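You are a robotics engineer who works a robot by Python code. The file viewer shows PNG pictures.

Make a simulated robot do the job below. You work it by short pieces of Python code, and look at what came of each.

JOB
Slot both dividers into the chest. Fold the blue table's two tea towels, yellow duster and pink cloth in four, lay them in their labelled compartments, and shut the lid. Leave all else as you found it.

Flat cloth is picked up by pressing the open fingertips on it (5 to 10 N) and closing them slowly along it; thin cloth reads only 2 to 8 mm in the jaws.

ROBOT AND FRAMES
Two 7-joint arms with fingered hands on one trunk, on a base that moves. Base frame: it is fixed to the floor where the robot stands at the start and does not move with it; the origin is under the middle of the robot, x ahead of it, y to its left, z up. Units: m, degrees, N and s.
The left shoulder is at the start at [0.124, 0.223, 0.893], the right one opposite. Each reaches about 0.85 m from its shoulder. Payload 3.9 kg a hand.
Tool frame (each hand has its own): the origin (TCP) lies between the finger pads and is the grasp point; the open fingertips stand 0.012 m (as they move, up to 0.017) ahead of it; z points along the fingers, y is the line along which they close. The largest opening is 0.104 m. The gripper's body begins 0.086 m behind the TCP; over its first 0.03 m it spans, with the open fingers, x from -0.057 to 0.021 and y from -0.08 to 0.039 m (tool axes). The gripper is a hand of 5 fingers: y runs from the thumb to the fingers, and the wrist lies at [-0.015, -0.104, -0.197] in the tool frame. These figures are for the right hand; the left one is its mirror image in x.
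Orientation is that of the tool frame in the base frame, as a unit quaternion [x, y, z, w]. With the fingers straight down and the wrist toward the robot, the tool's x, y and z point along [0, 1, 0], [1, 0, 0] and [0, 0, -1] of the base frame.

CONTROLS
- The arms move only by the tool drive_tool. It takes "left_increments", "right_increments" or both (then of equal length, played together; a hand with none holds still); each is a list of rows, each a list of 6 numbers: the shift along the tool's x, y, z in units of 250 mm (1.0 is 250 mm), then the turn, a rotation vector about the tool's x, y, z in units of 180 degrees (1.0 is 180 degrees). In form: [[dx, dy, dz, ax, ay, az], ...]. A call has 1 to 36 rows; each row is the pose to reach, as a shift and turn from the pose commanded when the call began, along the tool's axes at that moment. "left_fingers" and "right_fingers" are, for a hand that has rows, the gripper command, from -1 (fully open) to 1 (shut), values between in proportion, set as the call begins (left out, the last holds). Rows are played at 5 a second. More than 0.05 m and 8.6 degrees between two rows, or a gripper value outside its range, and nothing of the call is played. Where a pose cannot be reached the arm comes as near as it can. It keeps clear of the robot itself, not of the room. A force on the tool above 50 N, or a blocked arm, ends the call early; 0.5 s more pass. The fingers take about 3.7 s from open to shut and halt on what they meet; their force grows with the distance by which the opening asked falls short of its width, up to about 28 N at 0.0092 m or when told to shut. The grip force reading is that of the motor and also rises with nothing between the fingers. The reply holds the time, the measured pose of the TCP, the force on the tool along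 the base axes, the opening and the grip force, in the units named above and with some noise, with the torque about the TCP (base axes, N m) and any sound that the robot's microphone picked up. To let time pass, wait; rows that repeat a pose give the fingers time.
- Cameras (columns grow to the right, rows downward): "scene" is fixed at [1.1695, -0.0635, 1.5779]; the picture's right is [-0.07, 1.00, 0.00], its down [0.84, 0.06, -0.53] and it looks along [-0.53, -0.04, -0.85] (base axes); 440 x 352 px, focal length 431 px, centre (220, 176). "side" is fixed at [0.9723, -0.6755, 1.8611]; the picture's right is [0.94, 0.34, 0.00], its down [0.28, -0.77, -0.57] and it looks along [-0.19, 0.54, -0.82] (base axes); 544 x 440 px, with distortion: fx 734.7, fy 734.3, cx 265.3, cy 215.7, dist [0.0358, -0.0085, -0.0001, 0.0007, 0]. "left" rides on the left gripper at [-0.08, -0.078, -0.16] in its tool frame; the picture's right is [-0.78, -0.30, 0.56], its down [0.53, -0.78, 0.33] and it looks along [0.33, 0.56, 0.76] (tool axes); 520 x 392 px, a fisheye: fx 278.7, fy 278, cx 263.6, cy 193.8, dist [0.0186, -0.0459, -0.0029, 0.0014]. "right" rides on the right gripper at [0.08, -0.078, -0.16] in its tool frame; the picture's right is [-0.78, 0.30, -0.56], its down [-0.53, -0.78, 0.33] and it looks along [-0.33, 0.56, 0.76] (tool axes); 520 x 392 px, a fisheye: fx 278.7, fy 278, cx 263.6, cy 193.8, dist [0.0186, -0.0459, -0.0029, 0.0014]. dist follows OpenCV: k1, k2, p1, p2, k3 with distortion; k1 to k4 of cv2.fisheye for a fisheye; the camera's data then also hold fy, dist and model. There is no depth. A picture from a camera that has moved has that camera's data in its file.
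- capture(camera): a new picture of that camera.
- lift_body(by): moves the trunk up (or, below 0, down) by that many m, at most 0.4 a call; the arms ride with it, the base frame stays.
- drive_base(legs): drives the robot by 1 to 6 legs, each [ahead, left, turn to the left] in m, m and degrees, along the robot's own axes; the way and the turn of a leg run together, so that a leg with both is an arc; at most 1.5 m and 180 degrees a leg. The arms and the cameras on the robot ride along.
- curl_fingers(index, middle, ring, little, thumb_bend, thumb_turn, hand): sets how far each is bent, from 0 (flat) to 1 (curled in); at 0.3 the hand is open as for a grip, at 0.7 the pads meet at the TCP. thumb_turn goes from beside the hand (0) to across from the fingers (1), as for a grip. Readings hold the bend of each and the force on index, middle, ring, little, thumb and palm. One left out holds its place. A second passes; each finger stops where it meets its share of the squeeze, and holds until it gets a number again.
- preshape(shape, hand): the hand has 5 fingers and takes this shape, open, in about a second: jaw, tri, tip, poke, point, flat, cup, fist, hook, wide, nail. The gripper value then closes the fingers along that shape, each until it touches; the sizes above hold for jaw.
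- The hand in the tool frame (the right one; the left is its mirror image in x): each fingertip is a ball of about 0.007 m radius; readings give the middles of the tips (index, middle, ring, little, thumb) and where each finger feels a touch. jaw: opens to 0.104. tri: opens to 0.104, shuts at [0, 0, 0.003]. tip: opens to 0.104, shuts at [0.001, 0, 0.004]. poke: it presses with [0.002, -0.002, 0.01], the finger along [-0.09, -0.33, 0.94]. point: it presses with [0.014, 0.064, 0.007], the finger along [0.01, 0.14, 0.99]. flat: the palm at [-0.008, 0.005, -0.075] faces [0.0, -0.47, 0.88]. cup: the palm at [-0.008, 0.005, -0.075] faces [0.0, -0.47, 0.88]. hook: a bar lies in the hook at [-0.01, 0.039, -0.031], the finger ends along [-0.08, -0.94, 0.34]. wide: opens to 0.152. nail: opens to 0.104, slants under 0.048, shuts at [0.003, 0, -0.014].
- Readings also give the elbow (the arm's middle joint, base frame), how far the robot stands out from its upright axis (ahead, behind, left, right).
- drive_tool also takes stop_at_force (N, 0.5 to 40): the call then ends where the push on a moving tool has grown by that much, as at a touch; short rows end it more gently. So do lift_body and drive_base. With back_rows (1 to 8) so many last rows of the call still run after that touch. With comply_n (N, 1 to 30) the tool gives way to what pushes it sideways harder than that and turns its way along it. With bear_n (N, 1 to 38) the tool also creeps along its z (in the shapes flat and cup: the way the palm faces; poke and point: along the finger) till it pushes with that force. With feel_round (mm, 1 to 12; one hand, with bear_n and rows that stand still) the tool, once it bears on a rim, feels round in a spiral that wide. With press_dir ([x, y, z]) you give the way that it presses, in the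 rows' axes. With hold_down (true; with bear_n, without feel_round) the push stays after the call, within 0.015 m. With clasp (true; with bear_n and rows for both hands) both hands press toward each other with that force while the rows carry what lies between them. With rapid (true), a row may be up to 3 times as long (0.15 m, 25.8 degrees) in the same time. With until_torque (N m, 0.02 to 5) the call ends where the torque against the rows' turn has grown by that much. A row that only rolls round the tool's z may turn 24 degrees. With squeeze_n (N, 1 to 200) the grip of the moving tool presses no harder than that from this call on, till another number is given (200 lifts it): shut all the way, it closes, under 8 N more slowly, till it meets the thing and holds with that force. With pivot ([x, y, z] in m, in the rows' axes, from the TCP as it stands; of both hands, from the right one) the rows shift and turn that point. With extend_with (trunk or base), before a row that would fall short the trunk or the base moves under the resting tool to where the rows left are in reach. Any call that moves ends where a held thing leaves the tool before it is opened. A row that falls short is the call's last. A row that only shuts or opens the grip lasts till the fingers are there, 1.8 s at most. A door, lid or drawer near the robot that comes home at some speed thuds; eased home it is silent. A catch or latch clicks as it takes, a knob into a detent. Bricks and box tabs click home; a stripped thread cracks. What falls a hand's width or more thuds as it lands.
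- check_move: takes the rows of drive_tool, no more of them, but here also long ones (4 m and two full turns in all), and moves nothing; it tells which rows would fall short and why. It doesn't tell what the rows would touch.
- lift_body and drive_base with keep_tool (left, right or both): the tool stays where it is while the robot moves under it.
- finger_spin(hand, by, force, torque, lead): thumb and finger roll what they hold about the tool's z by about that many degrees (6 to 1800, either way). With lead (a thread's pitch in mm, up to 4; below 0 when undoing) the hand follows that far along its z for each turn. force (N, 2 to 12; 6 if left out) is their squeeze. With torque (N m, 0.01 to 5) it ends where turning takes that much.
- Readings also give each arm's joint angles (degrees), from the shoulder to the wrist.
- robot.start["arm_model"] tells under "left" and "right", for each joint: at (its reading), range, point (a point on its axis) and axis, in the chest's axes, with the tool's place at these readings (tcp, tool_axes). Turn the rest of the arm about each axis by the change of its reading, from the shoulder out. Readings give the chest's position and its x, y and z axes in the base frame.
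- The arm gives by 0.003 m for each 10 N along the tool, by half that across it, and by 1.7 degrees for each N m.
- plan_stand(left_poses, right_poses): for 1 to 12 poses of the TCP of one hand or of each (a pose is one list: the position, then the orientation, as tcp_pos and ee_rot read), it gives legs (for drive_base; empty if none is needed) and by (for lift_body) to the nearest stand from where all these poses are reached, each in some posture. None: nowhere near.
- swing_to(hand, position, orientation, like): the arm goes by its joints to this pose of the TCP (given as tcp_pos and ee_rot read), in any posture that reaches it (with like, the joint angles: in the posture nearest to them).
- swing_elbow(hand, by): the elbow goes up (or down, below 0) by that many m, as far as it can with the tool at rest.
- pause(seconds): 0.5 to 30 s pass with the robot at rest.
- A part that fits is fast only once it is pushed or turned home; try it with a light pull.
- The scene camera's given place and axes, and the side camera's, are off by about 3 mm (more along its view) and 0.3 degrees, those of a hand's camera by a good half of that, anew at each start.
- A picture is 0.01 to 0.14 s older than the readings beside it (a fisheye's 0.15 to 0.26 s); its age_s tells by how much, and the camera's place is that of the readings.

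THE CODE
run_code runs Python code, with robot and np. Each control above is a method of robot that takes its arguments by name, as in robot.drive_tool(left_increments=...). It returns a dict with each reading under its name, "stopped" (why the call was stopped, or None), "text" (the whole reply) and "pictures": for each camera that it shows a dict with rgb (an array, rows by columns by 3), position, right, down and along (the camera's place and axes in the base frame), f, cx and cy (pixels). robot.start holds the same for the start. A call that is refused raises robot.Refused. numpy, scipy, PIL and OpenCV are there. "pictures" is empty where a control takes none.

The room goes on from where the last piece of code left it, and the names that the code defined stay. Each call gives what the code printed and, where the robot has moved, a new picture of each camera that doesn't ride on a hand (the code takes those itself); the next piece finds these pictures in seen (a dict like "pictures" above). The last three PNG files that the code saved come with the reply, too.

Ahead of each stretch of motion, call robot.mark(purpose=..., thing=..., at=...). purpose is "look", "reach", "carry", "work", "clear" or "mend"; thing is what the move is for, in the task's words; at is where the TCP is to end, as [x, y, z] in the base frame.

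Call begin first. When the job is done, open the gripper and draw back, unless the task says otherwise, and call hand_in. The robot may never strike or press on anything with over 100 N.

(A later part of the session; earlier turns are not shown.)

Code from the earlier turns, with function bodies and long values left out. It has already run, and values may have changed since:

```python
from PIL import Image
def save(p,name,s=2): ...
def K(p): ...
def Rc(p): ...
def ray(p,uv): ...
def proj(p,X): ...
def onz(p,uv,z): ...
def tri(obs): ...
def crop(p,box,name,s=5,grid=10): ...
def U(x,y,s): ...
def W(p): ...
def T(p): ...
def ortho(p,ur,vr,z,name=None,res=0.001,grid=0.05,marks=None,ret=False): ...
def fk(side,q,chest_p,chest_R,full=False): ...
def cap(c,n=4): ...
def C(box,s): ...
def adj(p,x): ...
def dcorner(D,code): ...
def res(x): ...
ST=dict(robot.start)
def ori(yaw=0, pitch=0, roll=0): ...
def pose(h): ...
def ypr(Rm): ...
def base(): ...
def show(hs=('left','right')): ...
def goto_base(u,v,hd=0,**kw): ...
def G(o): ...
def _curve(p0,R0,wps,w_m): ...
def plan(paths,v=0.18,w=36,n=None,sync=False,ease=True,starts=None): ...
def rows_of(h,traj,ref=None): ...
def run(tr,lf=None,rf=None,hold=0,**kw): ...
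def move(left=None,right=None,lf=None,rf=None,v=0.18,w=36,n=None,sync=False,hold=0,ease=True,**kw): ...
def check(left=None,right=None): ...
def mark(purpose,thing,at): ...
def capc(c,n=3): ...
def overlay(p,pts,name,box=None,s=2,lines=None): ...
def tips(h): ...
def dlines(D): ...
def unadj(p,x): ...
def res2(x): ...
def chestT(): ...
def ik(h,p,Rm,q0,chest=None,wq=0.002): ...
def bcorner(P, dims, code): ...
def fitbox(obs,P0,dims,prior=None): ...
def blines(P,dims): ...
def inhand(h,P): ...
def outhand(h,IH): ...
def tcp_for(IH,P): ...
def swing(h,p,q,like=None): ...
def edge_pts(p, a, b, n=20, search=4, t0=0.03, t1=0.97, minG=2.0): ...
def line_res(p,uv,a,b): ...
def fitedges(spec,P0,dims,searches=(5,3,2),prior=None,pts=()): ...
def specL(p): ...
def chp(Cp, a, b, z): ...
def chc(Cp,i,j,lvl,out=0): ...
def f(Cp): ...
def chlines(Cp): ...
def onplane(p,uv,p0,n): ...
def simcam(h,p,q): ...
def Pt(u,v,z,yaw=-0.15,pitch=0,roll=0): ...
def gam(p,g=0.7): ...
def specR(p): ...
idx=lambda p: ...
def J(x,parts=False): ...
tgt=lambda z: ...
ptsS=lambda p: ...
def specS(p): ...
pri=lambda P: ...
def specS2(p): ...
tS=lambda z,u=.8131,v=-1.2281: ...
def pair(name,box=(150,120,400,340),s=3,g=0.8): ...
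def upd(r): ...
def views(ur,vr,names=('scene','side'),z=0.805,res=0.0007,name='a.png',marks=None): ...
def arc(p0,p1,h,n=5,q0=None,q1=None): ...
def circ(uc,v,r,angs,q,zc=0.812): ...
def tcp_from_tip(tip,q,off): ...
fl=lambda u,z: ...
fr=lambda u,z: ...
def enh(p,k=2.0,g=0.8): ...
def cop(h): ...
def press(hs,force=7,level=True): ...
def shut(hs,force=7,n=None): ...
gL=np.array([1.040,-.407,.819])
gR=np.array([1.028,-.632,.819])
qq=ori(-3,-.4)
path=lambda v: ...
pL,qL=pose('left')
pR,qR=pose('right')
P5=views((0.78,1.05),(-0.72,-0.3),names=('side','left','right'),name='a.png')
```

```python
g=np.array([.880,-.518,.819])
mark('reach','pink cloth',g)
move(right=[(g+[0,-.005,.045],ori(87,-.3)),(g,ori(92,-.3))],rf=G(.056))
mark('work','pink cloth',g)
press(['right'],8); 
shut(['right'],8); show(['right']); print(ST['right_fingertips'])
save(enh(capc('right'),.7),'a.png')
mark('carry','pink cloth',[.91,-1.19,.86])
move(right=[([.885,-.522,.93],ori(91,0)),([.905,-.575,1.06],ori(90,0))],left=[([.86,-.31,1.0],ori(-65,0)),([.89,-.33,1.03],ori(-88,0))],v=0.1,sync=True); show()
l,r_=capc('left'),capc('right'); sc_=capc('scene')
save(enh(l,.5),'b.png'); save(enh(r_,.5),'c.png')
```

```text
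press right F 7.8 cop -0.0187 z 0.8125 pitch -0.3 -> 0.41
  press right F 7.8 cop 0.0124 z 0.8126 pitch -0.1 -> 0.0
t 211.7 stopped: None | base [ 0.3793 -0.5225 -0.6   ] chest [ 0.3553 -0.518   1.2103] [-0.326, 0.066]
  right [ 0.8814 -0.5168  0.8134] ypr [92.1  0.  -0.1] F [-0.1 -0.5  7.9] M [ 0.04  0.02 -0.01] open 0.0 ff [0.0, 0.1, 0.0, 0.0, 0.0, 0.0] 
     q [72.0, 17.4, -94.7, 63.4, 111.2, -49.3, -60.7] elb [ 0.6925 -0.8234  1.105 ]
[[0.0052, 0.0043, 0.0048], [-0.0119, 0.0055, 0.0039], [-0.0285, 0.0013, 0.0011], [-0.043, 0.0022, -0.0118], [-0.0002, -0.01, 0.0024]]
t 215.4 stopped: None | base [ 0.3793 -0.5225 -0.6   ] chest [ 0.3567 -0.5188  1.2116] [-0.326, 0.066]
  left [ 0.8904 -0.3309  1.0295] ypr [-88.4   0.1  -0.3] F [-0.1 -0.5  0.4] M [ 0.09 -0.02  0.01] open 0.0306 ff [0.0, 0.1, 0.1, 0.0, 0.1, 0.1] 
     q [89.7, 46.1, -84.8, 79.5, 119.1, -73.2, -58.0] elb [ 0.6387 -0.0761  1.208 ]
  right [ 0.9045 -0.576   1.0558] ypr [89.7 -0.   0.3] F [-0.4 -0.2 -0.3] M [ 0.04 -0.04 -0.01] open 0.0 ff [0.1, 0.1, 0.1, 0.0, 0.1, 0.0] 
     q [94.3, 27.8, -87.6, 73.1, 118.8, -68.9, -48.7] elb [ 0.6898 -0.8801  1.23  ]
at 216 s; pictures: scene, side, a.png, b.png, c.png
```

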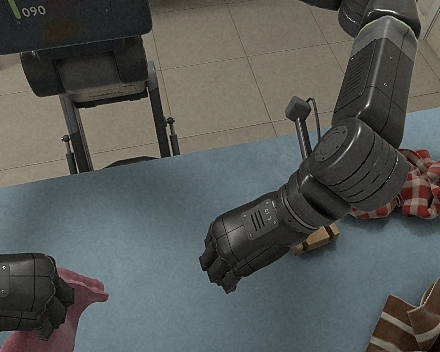

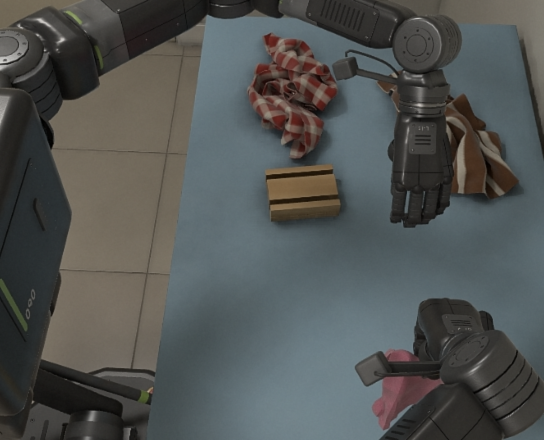

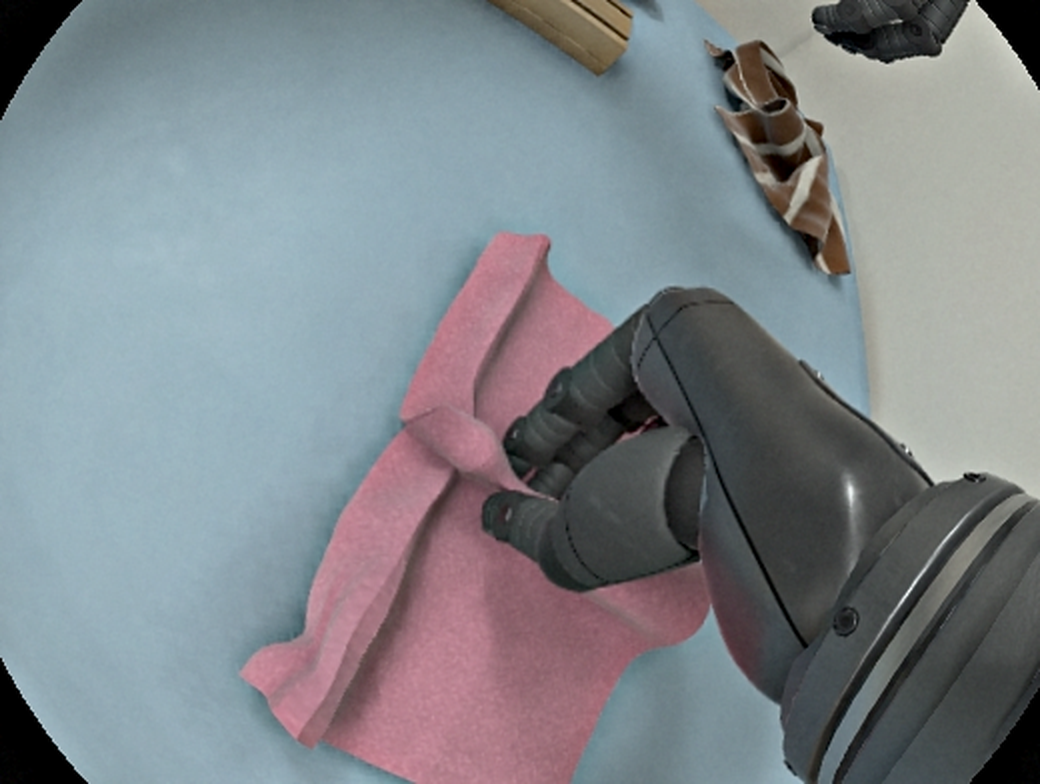

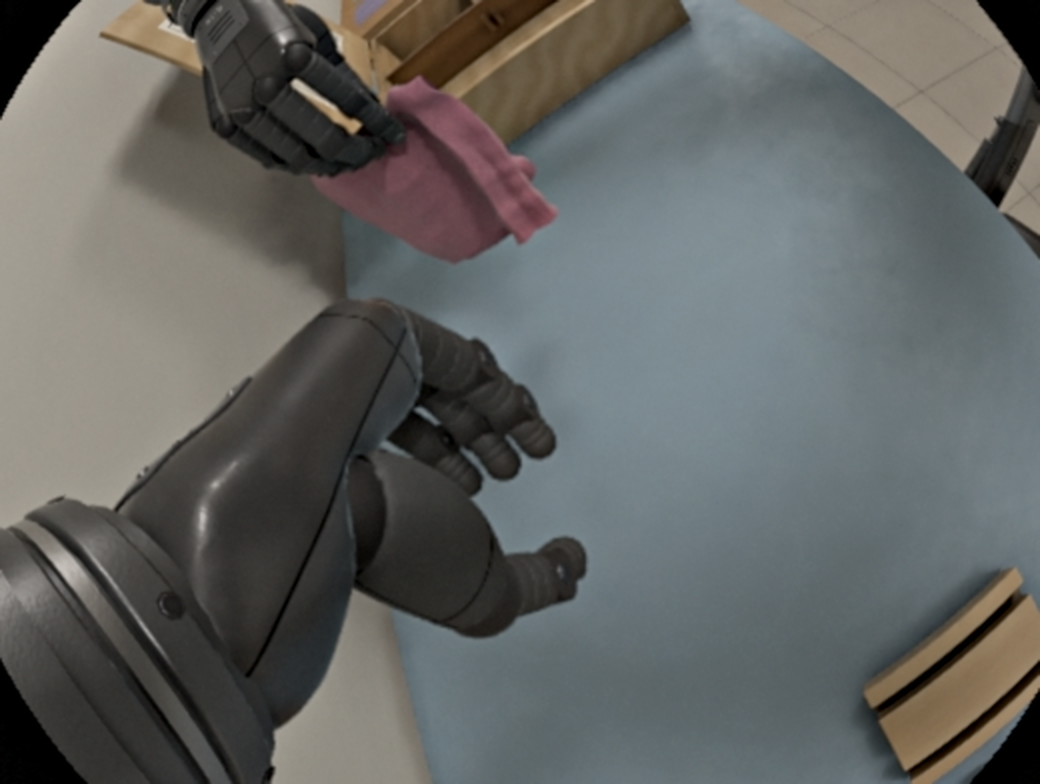

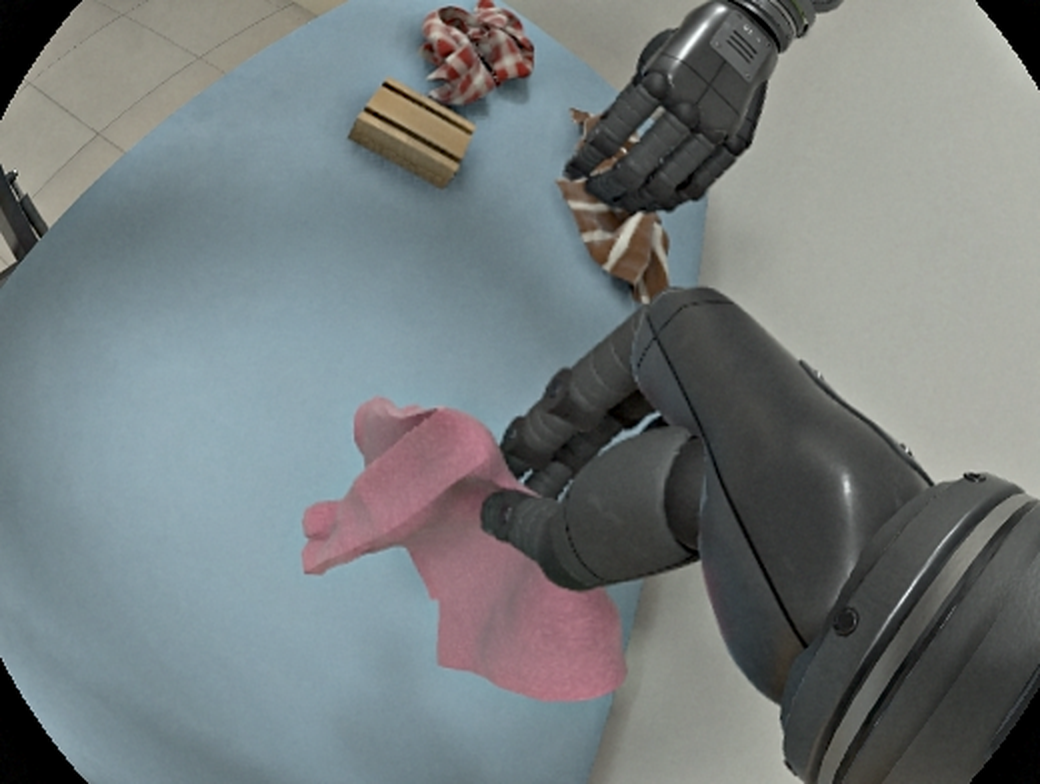

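```python
sd_=capc('side')
crop(enh(l,.7),(140,20,300,150),'a.png',6); crop(enh(r_,.7),(135,180,330,365),'b.png',5); crop(enh(sc_,.7),(20,250,130,352),'c.png',6)
for n,o in {'L tube end':[(l,U(557,213,2)),(r_,U(360,410,2)),(sc_,(108,298))],'R tube end':[(r_,U(305,572,2)),(sd_,(381,429))],'far bottom':[(l,U(457,262,2)),(r_,U(439,666,2))],'far bottom2':[(l,U(457,262,2)),(r_,U(438,600,2))],'far spine':[(l,U(312,178,2)),(r_,U(625,685,2))]}.items():
    X,e=tri(o); print(n,T(X),e)
```

```text
L tube end [ 0.8635 -0.5285  0.9425] [array([0.1, 8.4]), array([4.4, 1.8]), array([-6.4, -7.6])]
R tube end [ 0.8651 -0.6223  0.9568] [array([-2.7, -1.1]), array([ 2.2, -0.2])]
far bottom [ 0.9746 -0.6323  0.8896] [array([-2.1,  0.8]), array([-3.1, -1. ])]
far bottom2 [ 0.9537 -0.5971  0.9158] [array([ 1.1, -0.5]), array([1.6, 0.5])]
far spine [ 0.9845 -0.6263  1.047 ] [array([-0.8,  0.1]), array([-1.5, -0.2])]
at 216 s; pictures: a.png, b.png, c.png
```

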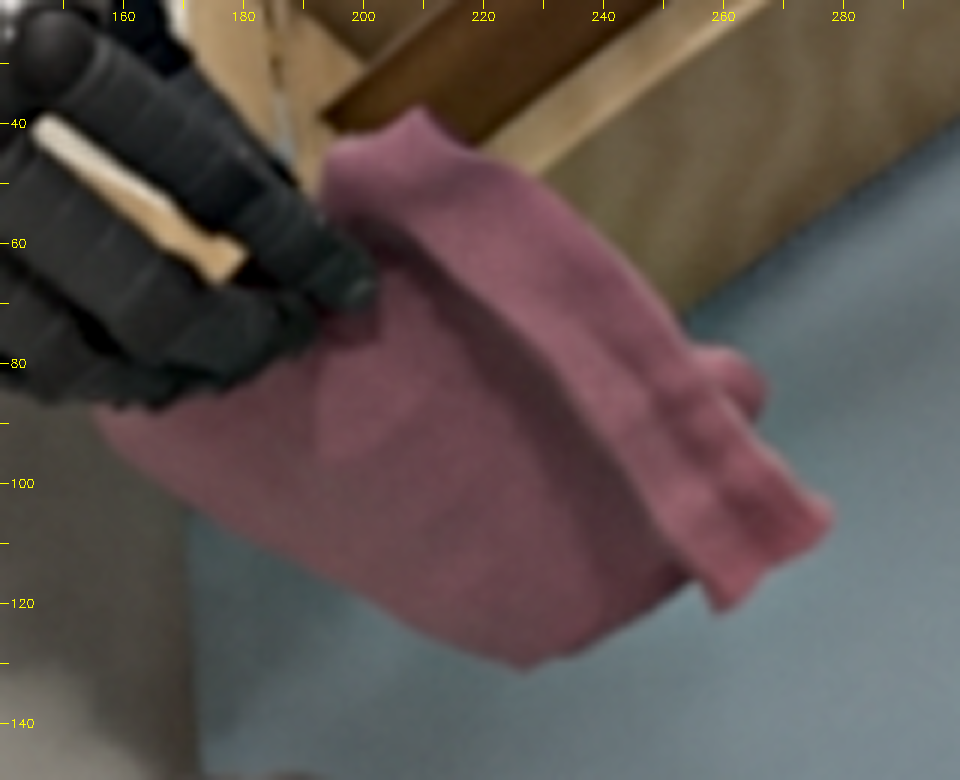

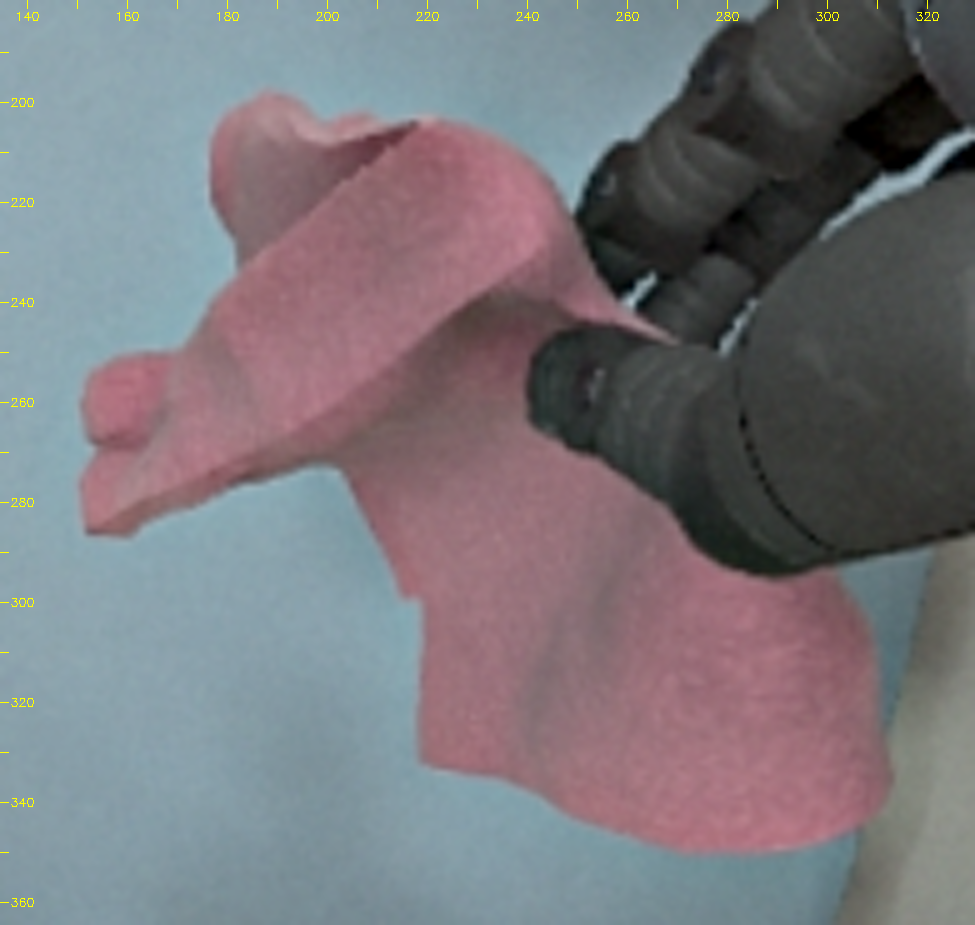

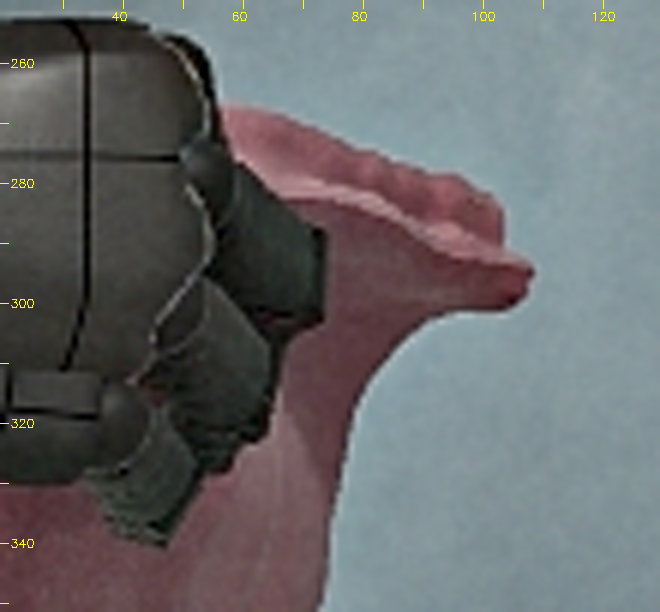

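```python
move(right=[([.897,-.72,1.075],ori(90,0))],left=[([.88,-.36,1.04],ori(-88,0))],v=0.1)
goto_base(0.38,-1.215); show()
l,r_=capc('left'),capc('right')
save(enh(l,.5),'a.png'); save(enh(r_,.5),'b.png')
```

```text
t 227.9 stopped: stopped in leg 1: the robot was blocked (the scanner: something stands in the base's way); the commanded pose is now the measured one | base [ 0.3829 -1.1426  0.    ] chest [ 0.3596 -1.143   1.2115] [-0.326, 0.066]
  left [ 0.8811 -0.9767  1.0402] ypr [-87.   -0.    0.1] F [ 0.  -0.3  0.4] M [ 0.07 -0.01  0.  ] open 0.0306 ff [0.0, 0.0, 0.0, 0.0, 0.0, 0.1] 
     q [91.9, 45.3, -86.5, 84.1, 118.8, -70.0, -52.7] elb [ 0.6394 -0.6995  1.217 ]
  right [ 0.9024 -1.3362  1.0752] ypr [90.9  0.  -0.1] F [-0.1  0.  -0.1] M [-0.01 -0.02  0.01] open 0.0 ff [0.1, 0.1, 0.0, 0.1, 0.0, 0.0] 
     q [95.2, 43.9, -85.4, 74.2, 122.9, -79.2, -60.9] elb [ 0.6494 -1.5768  1.231 ]
at 228 s; pictures: scene, side, a.png, b.png
```

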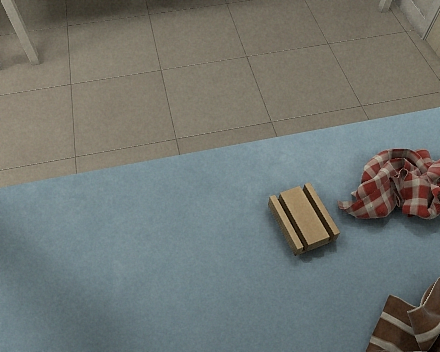

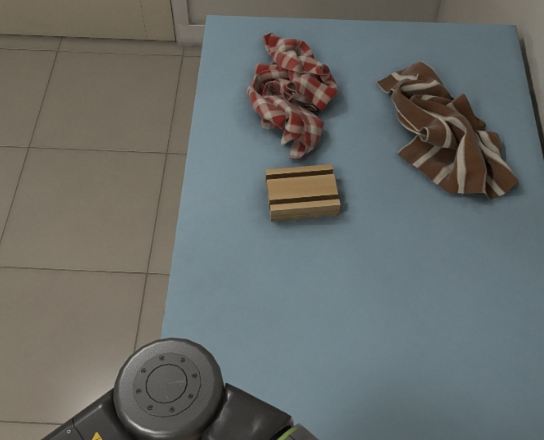

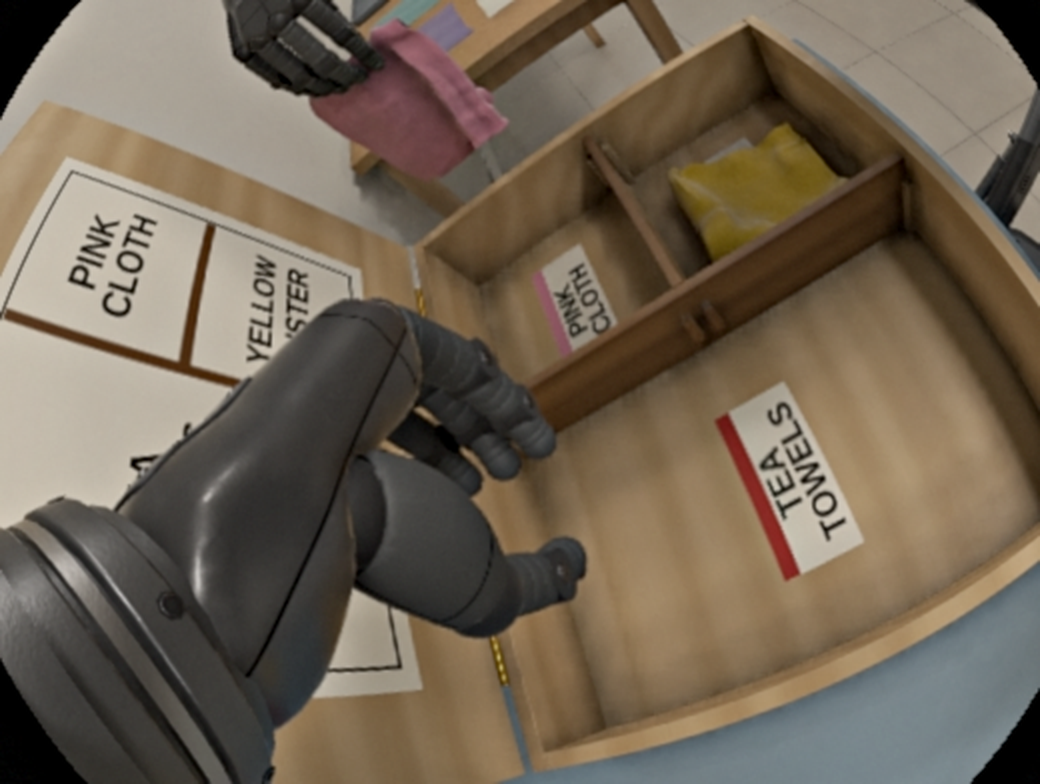

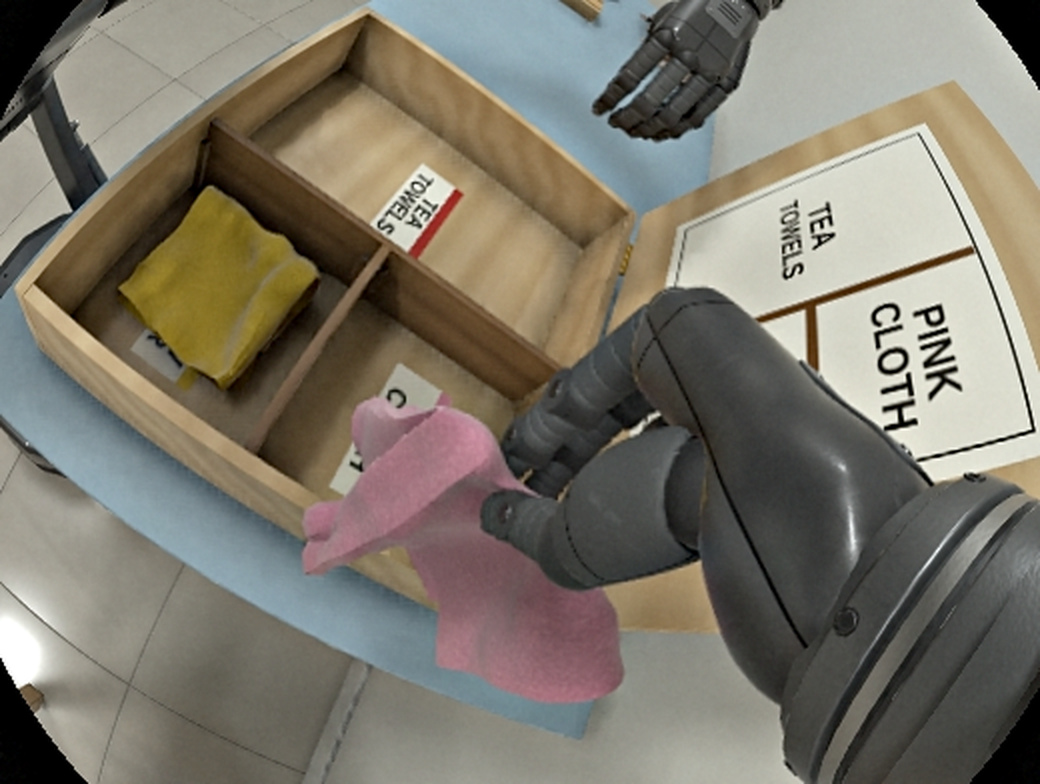

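```python
u_=.895
wp=[([u_,-1.405,1.04],ori(90,0)),([u_,-1.415,.965],ori(90,0)),([u_,-1.35,.948],ori(90,12)),([u_,-1.285,.93],ori(90,26))]
wp2=[([u_,-1.225,.903],ori(90,25)),([u_,-1.195,.887],ori(90,15)),([u_,-1.185,.865],ori(90,3))]
check(right=wp+wp2)
move(right=wp,v=0.09); show(['right'])
l,r_=capc('left'),capc('right')
crop(enh(l,.5),(130,0,390,220),'a.png',4); crop(enh(r_,.5),(60,120,400,392),'b.png',3)
```

```text
every row is in reach
right fingertips at the last pose, as now bent (base frame): [[1.195, -0.869, 0.861], [1.212, -0.864, 0.861], [1.229, -0.862, 0.864], [1.243, -0.856, 0.877], [1.205, -0.881, 0.863]]
t 232.0 stopped: None | base [ 0.3828 -1.1427  0.    ] chest [ 0.3596 -1.1424  1.2126] [-0.326, 0.066]
  right [ 0.895  -1.2848  0.9302] ypr [89.9 25.8 -0. ] F [-1.5 -0.5 -0.1] M [ 0.06 -0.24  0.  ] open 0.0 ff [0.0, 0.0, 0.0, 0.0, 0.0, 0.0] 
     q [90.7, 28.7, -100.2, 77.3, 99.7, -71.3, -43.0] elb [ 0.6956 -1.5041  1.208 ]
at 232 s; pictures: scene, side, a.png, b.png
```

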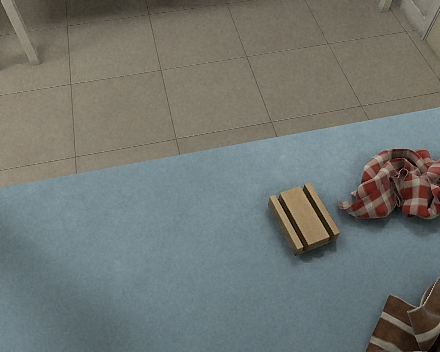

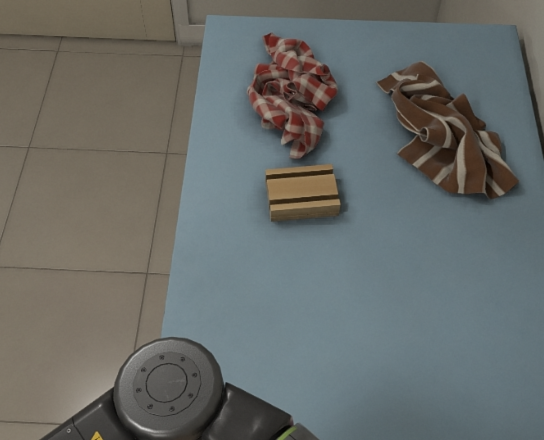

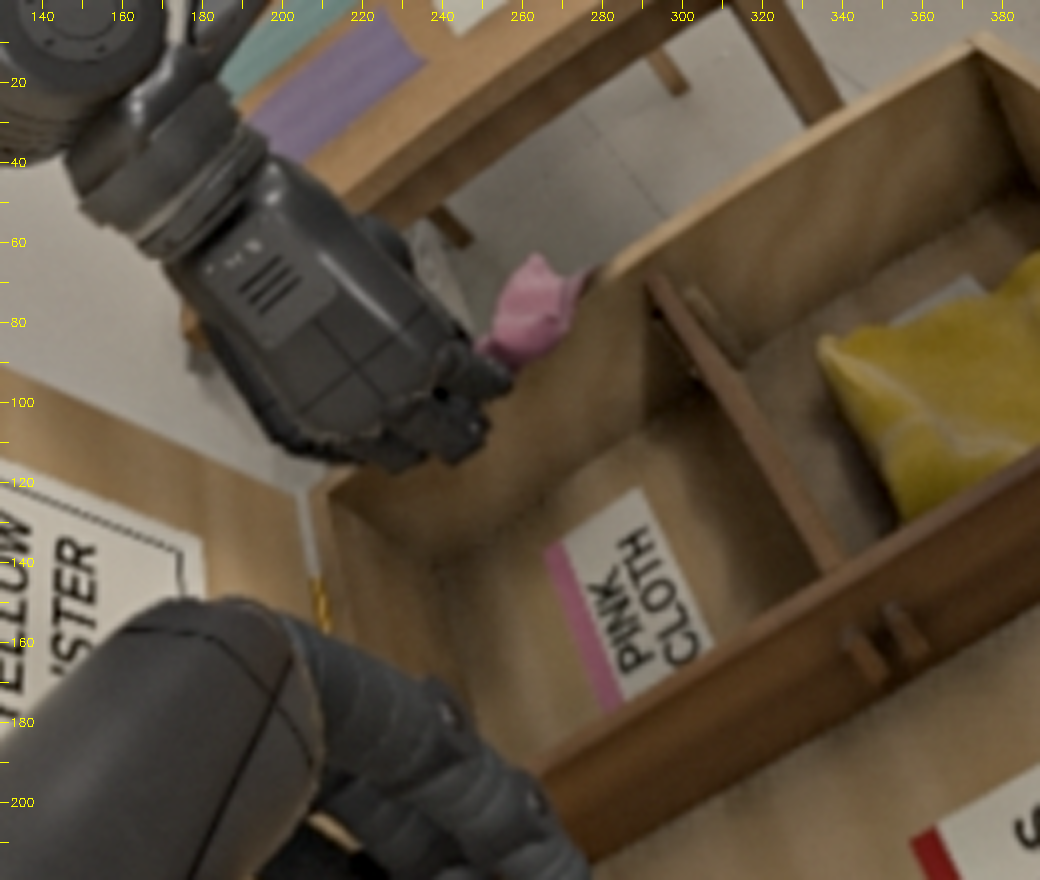

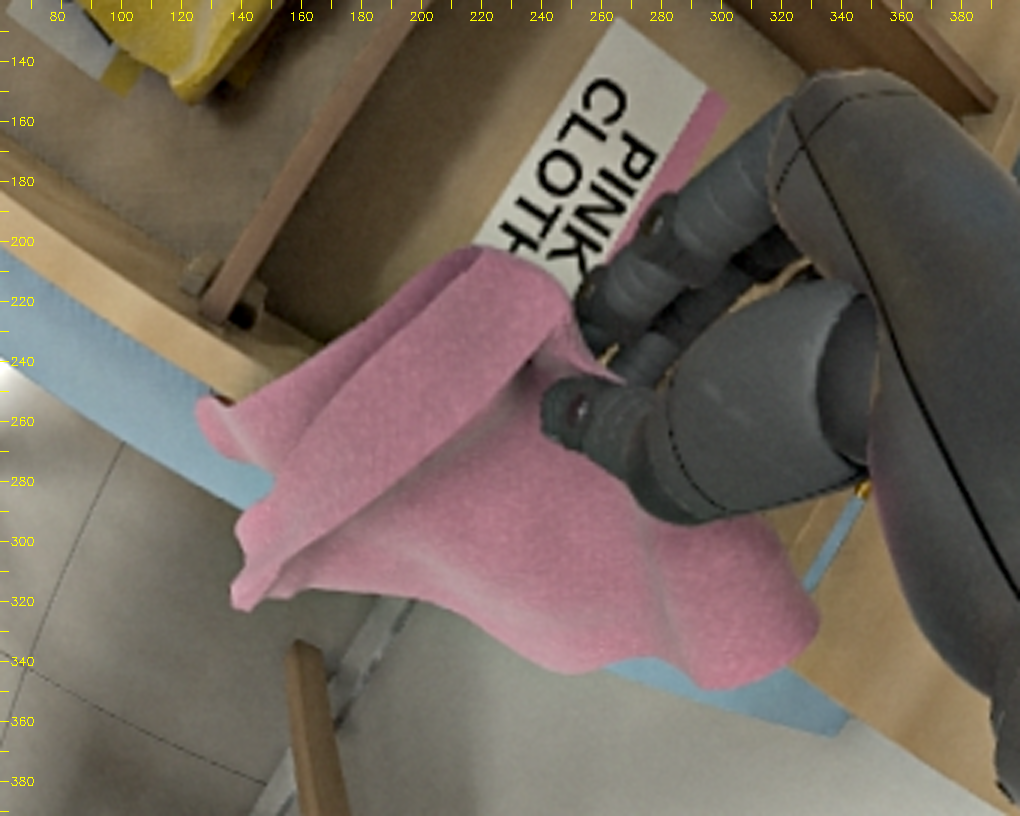

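```python
u_=.902
wp2=[([u_,-1.225,.903],ori(90,25)),([u_,-1.192,.887],ori(90,15))]
move(right=wp2,v=0.06); show(['right'])
l,r_=capc('left'),capc('right')
crop(enh(l,.5),(130,0,390,220),'a.png',4); crop(enh(r_,.5),(60,120,400,392),'b.png',3)
```

```text
t 235.6 stopped: None | base [ 0.3828 -1.1427  0.    ] chest [ 0.3599 -1.1419  1.2119] [-0.326, 0.066]
  right [ 0.9014 -1.1923  0.887 ] ypr [90.  15.1  0.2] F [-1.  -0.5 -0.1] M [ 0.08 -0.15 -0.03] open 0.0 ff [0.1, 0.1, 0.1, 0.0, 0.0, 0.0] 
     q [83.0, 20.2, -96.3, 69.4, 101.7, -62.6, -44.8] elb [ 0.7097 -1.4582  1.166 ]
at 236 s; pictures: scene, side, a.png, b.png
```

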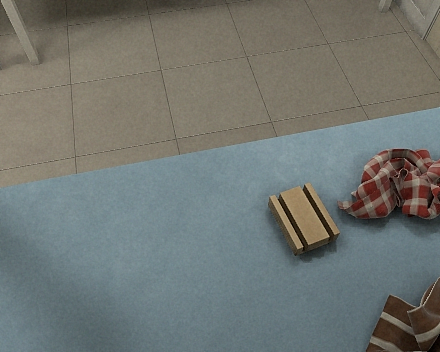

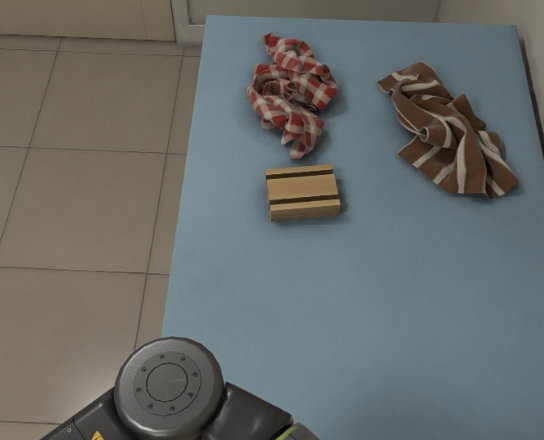

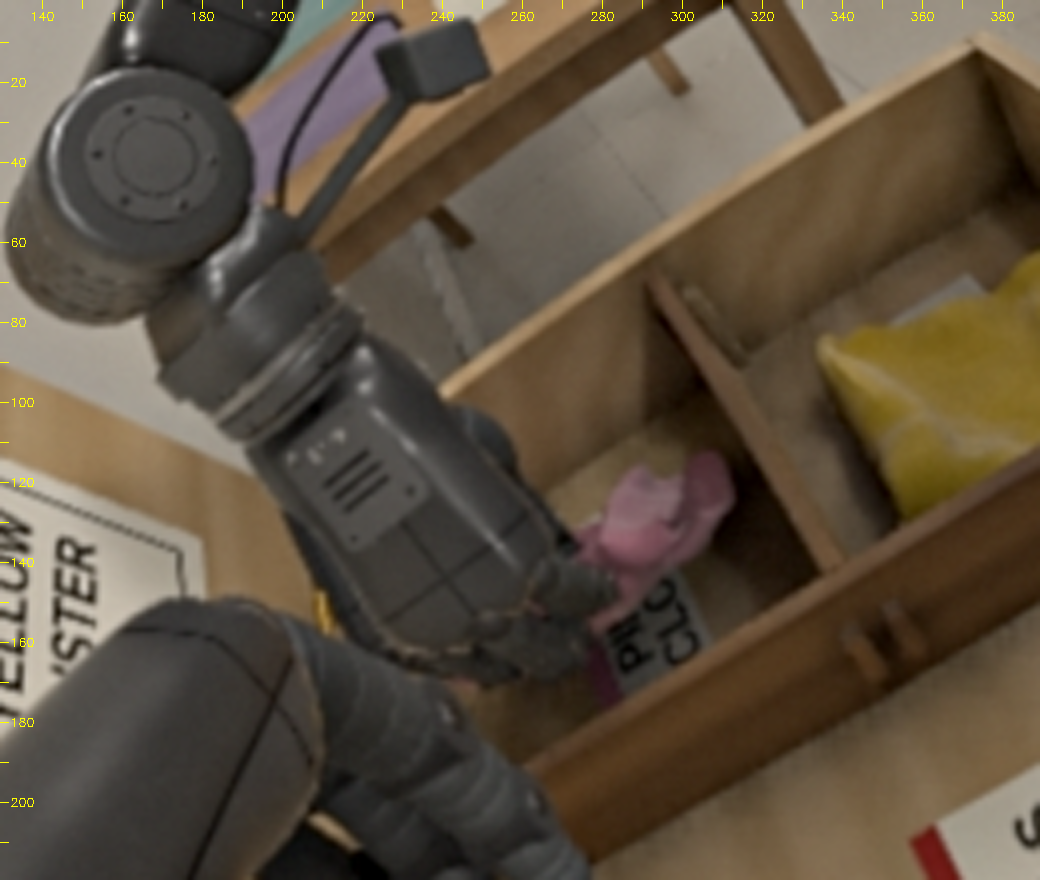

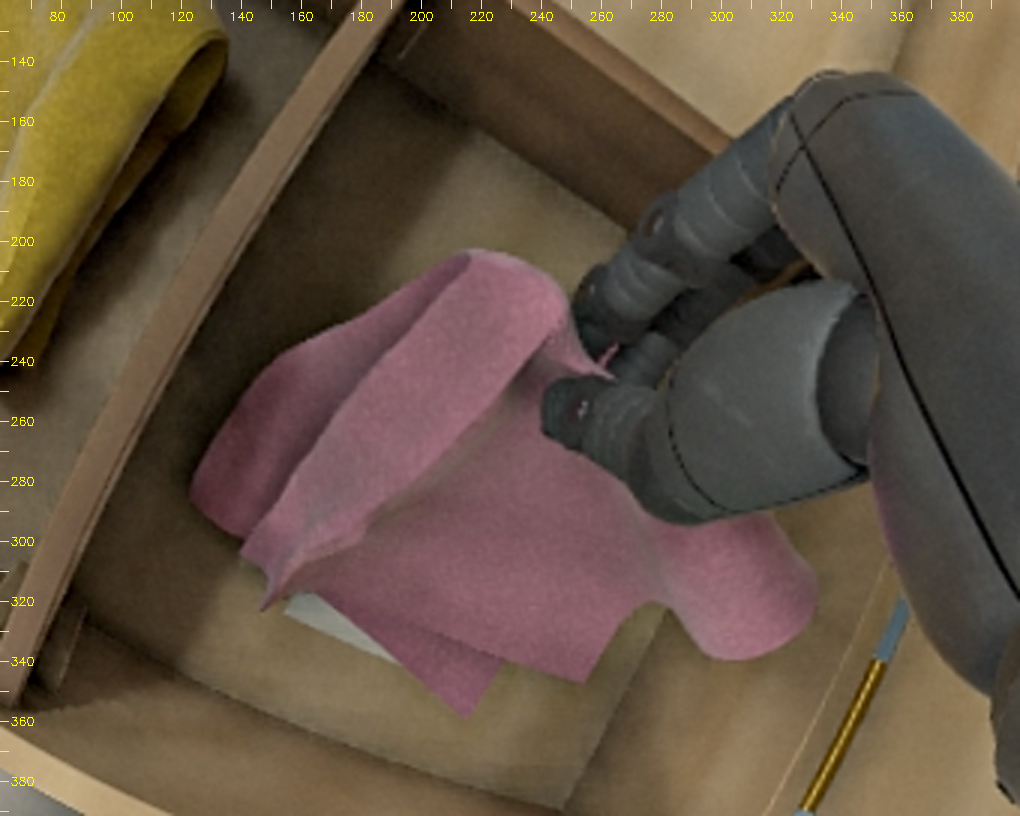

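```python
ortho(enh(r_,.5),(0.79,1.03),(-1.35,-1.1),0.818,'c.png',res=0.0004)
move(right=[([.902,-1.181,.872],ori(90,6)),([.902,-1.174,.858],ori(90,-3))],v=0.04,stop_at_force=4); show(['right'])
r_=capc('right'); crop(enh(r_,.5),(60,120,400,392),'a.png',3)
```

```text
t 237.6 stopped: None | base [ 0.3828 -1.1427  0.    ] chest [ 0.3598 -1.1422  1.2119] [-0.326, 0.066]
  right [ 0.9026 -1.1743  0.8576] ypr [90.1 -2.8 -0.4] F [ 0.1 -0.   0.2] M [-0.02  0.02  0.03] open 0.0 ff [0.0, 0.0, 0.1, 0.1, 0.0, 0.0] 
     q [71.7, 24.5, -86.4, 67.7, 109.5, -54.1, -60.1] elb [ 0.6888 -1.4821  1.112 ]
at 238 s; pictures: scene, side, c.png, a.png
```

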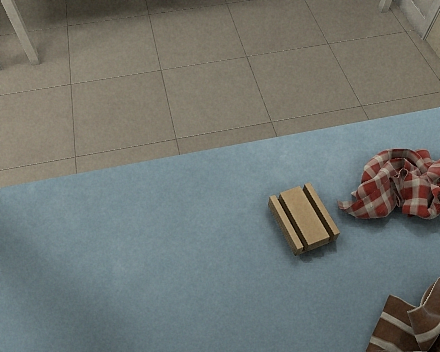

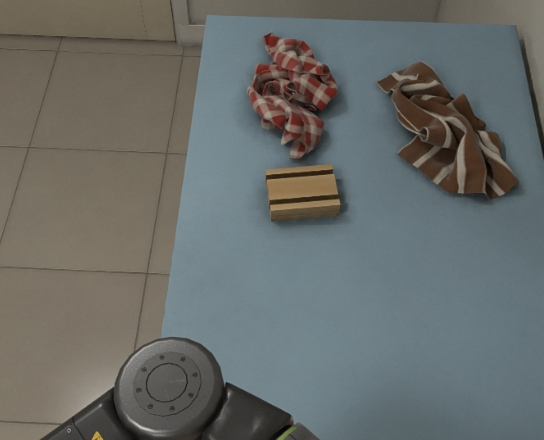

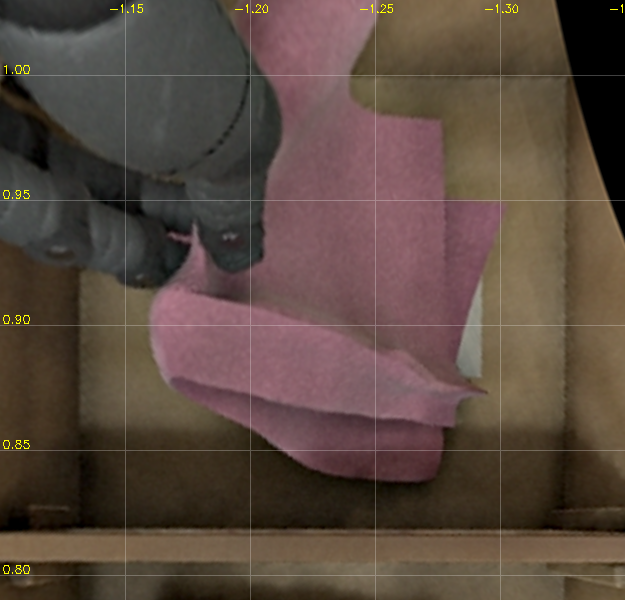

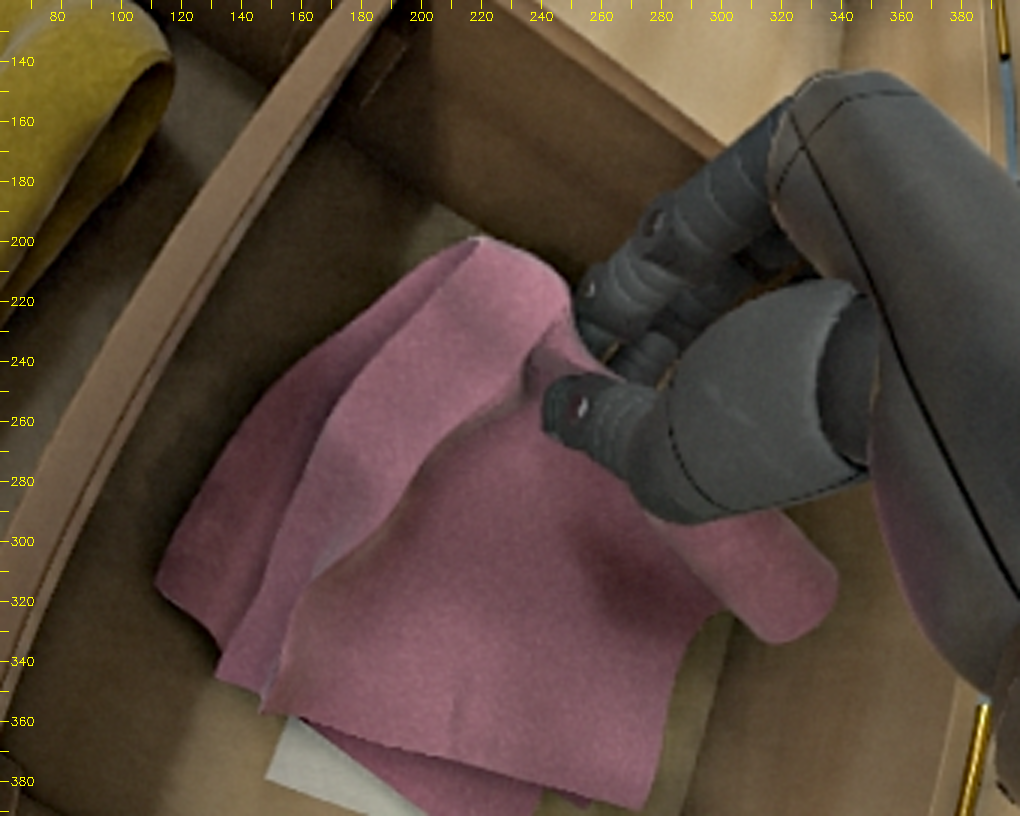

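```python
mark('clear','pink cloth',[.90,-1.19,.94])
move(right=[([.902,-1.177,.862],ori(90,-3))],rf=G(.022),n=4)
move(right=[([.902,-1.172,.895],ori(90,0)),([.90,-1.19,.95],ori(90,0))],v=0.08); show(['right'])
l,r_=capc('left'),capc('right')
crop(enh(l,.5),(190,40,390,220),'a.png',5); crop(enh(r_,.5),(60,120,400,392),'b.png',3)
ortho(enh(r_,.5),(0.79,1.03),(-1.35,-1.1),0.82,'c.png',res=0.0004);
```

```text
t 240.6 stopped: None | base [ 0.3828 -1.1427  0.    ] chest [ 0.3598 -1.1423  1.2112] [-0.326, 0.066]
  right [ 0.8997 -1.1875  0.9504] ypr [90.   0.1  0.1] F [ 0.   0.  -0.1] M [0.01 0.01 0.01] open 0.0213 ff [0.0, 0.1, 0.1, 0.0, 0.1, 0.0] 
     q [82.7, 28.3, -87.6, 75.5, 110.9, -60.8, -50.5] elb [ 0.6943 -1.5016  1.169 ]
at 241 s; pictures: scene, side, a.png, b.png, c.png
```

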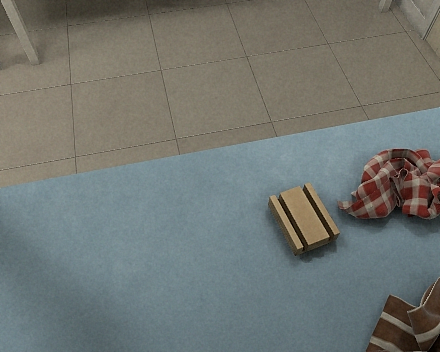

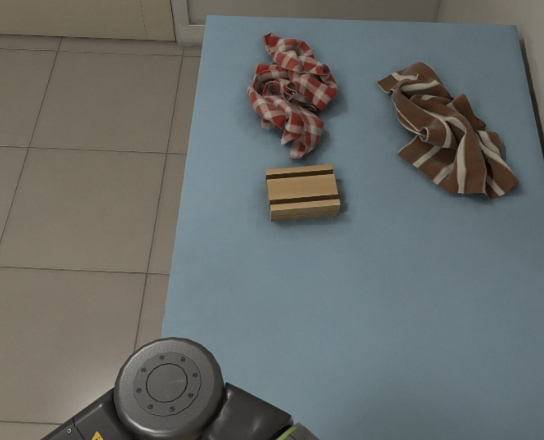

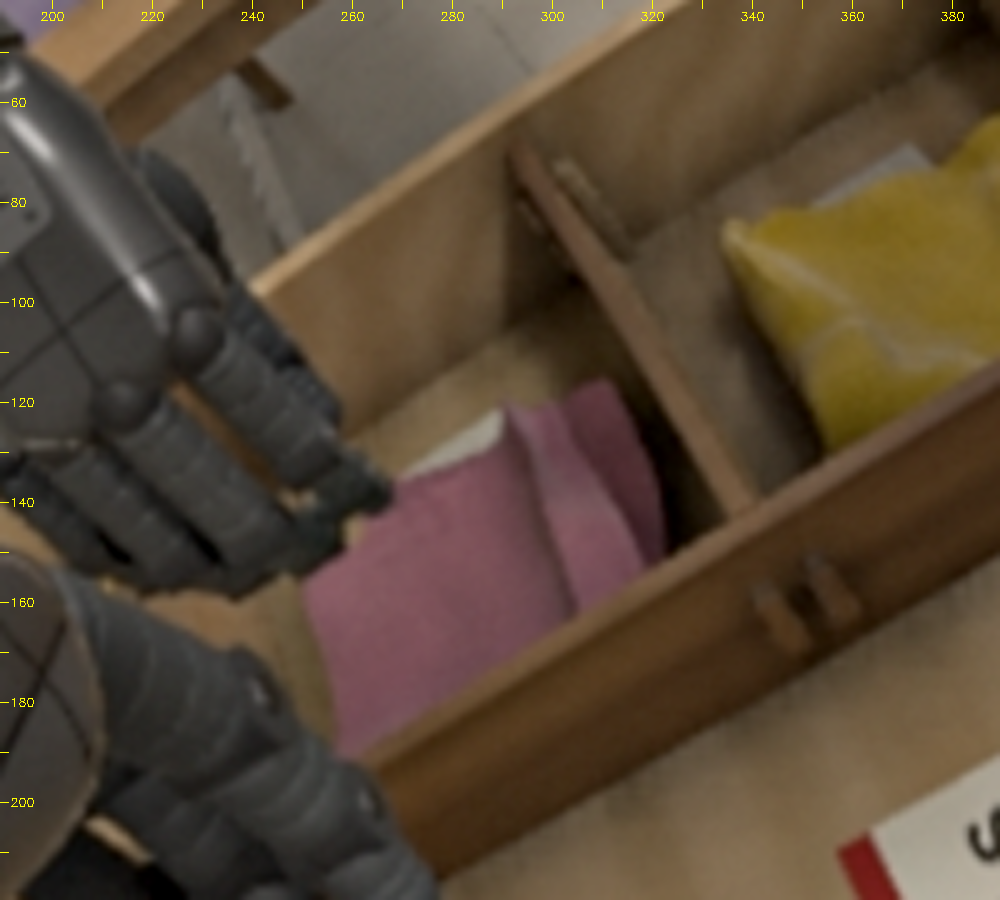

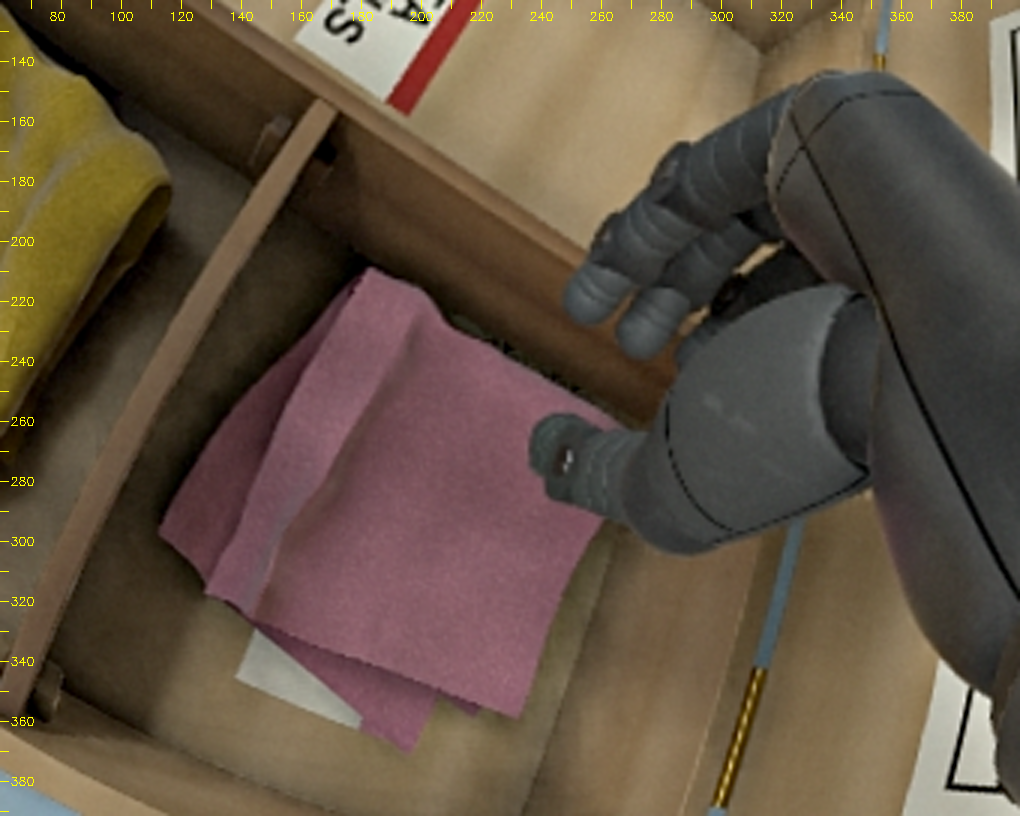

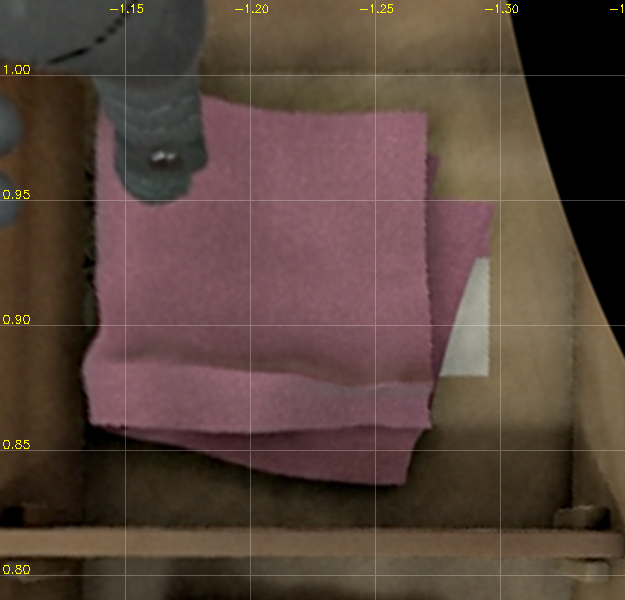

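```python
a=C((190,40),5); b=C((60,120),3)
for n,o in {'top tube end ridge':[(l,a(508,405)),(r_,b(258,620))],'top tube end outer':[(l,a(560,402)),(r_,b(205,593))],'bottom tube end':[(l,a(606,378)),(r_,b(158,530))],'top far corner':[(l,a(303,582)),(r_,b(520,718))]}.items():
    X,e=tri(o); print(n,T(X),e)
Image.fromarray(np.hstack([ortho(enh(p,.5),(0.79,1.03),(-1.35,-1.1),z,None,res=0.0005) for z in (.825,) for p in (l,r_)])).save('a.png')
```

```text
top tube end ridge [ 0.8741 -1.2722  0.8342] [array([-1.1,  0.5]), array([-2.2, -1. ])]
top tube end outer [ 0.8578 -1.2723  0.8196] [array([-0.7,  0.4]), array([-1.3, -0.7])]
bottom tube end [ 0.8356 -1.2607  0.8286] [array([-0.,  0.]), array([-0.1, -0. ])]
top far corner [ 0.9828 -1.2698  0.821 ] [array([-1. ,  0.2]), array([-1.7, -0.7])]
at 241 s; pictures: a.png
```

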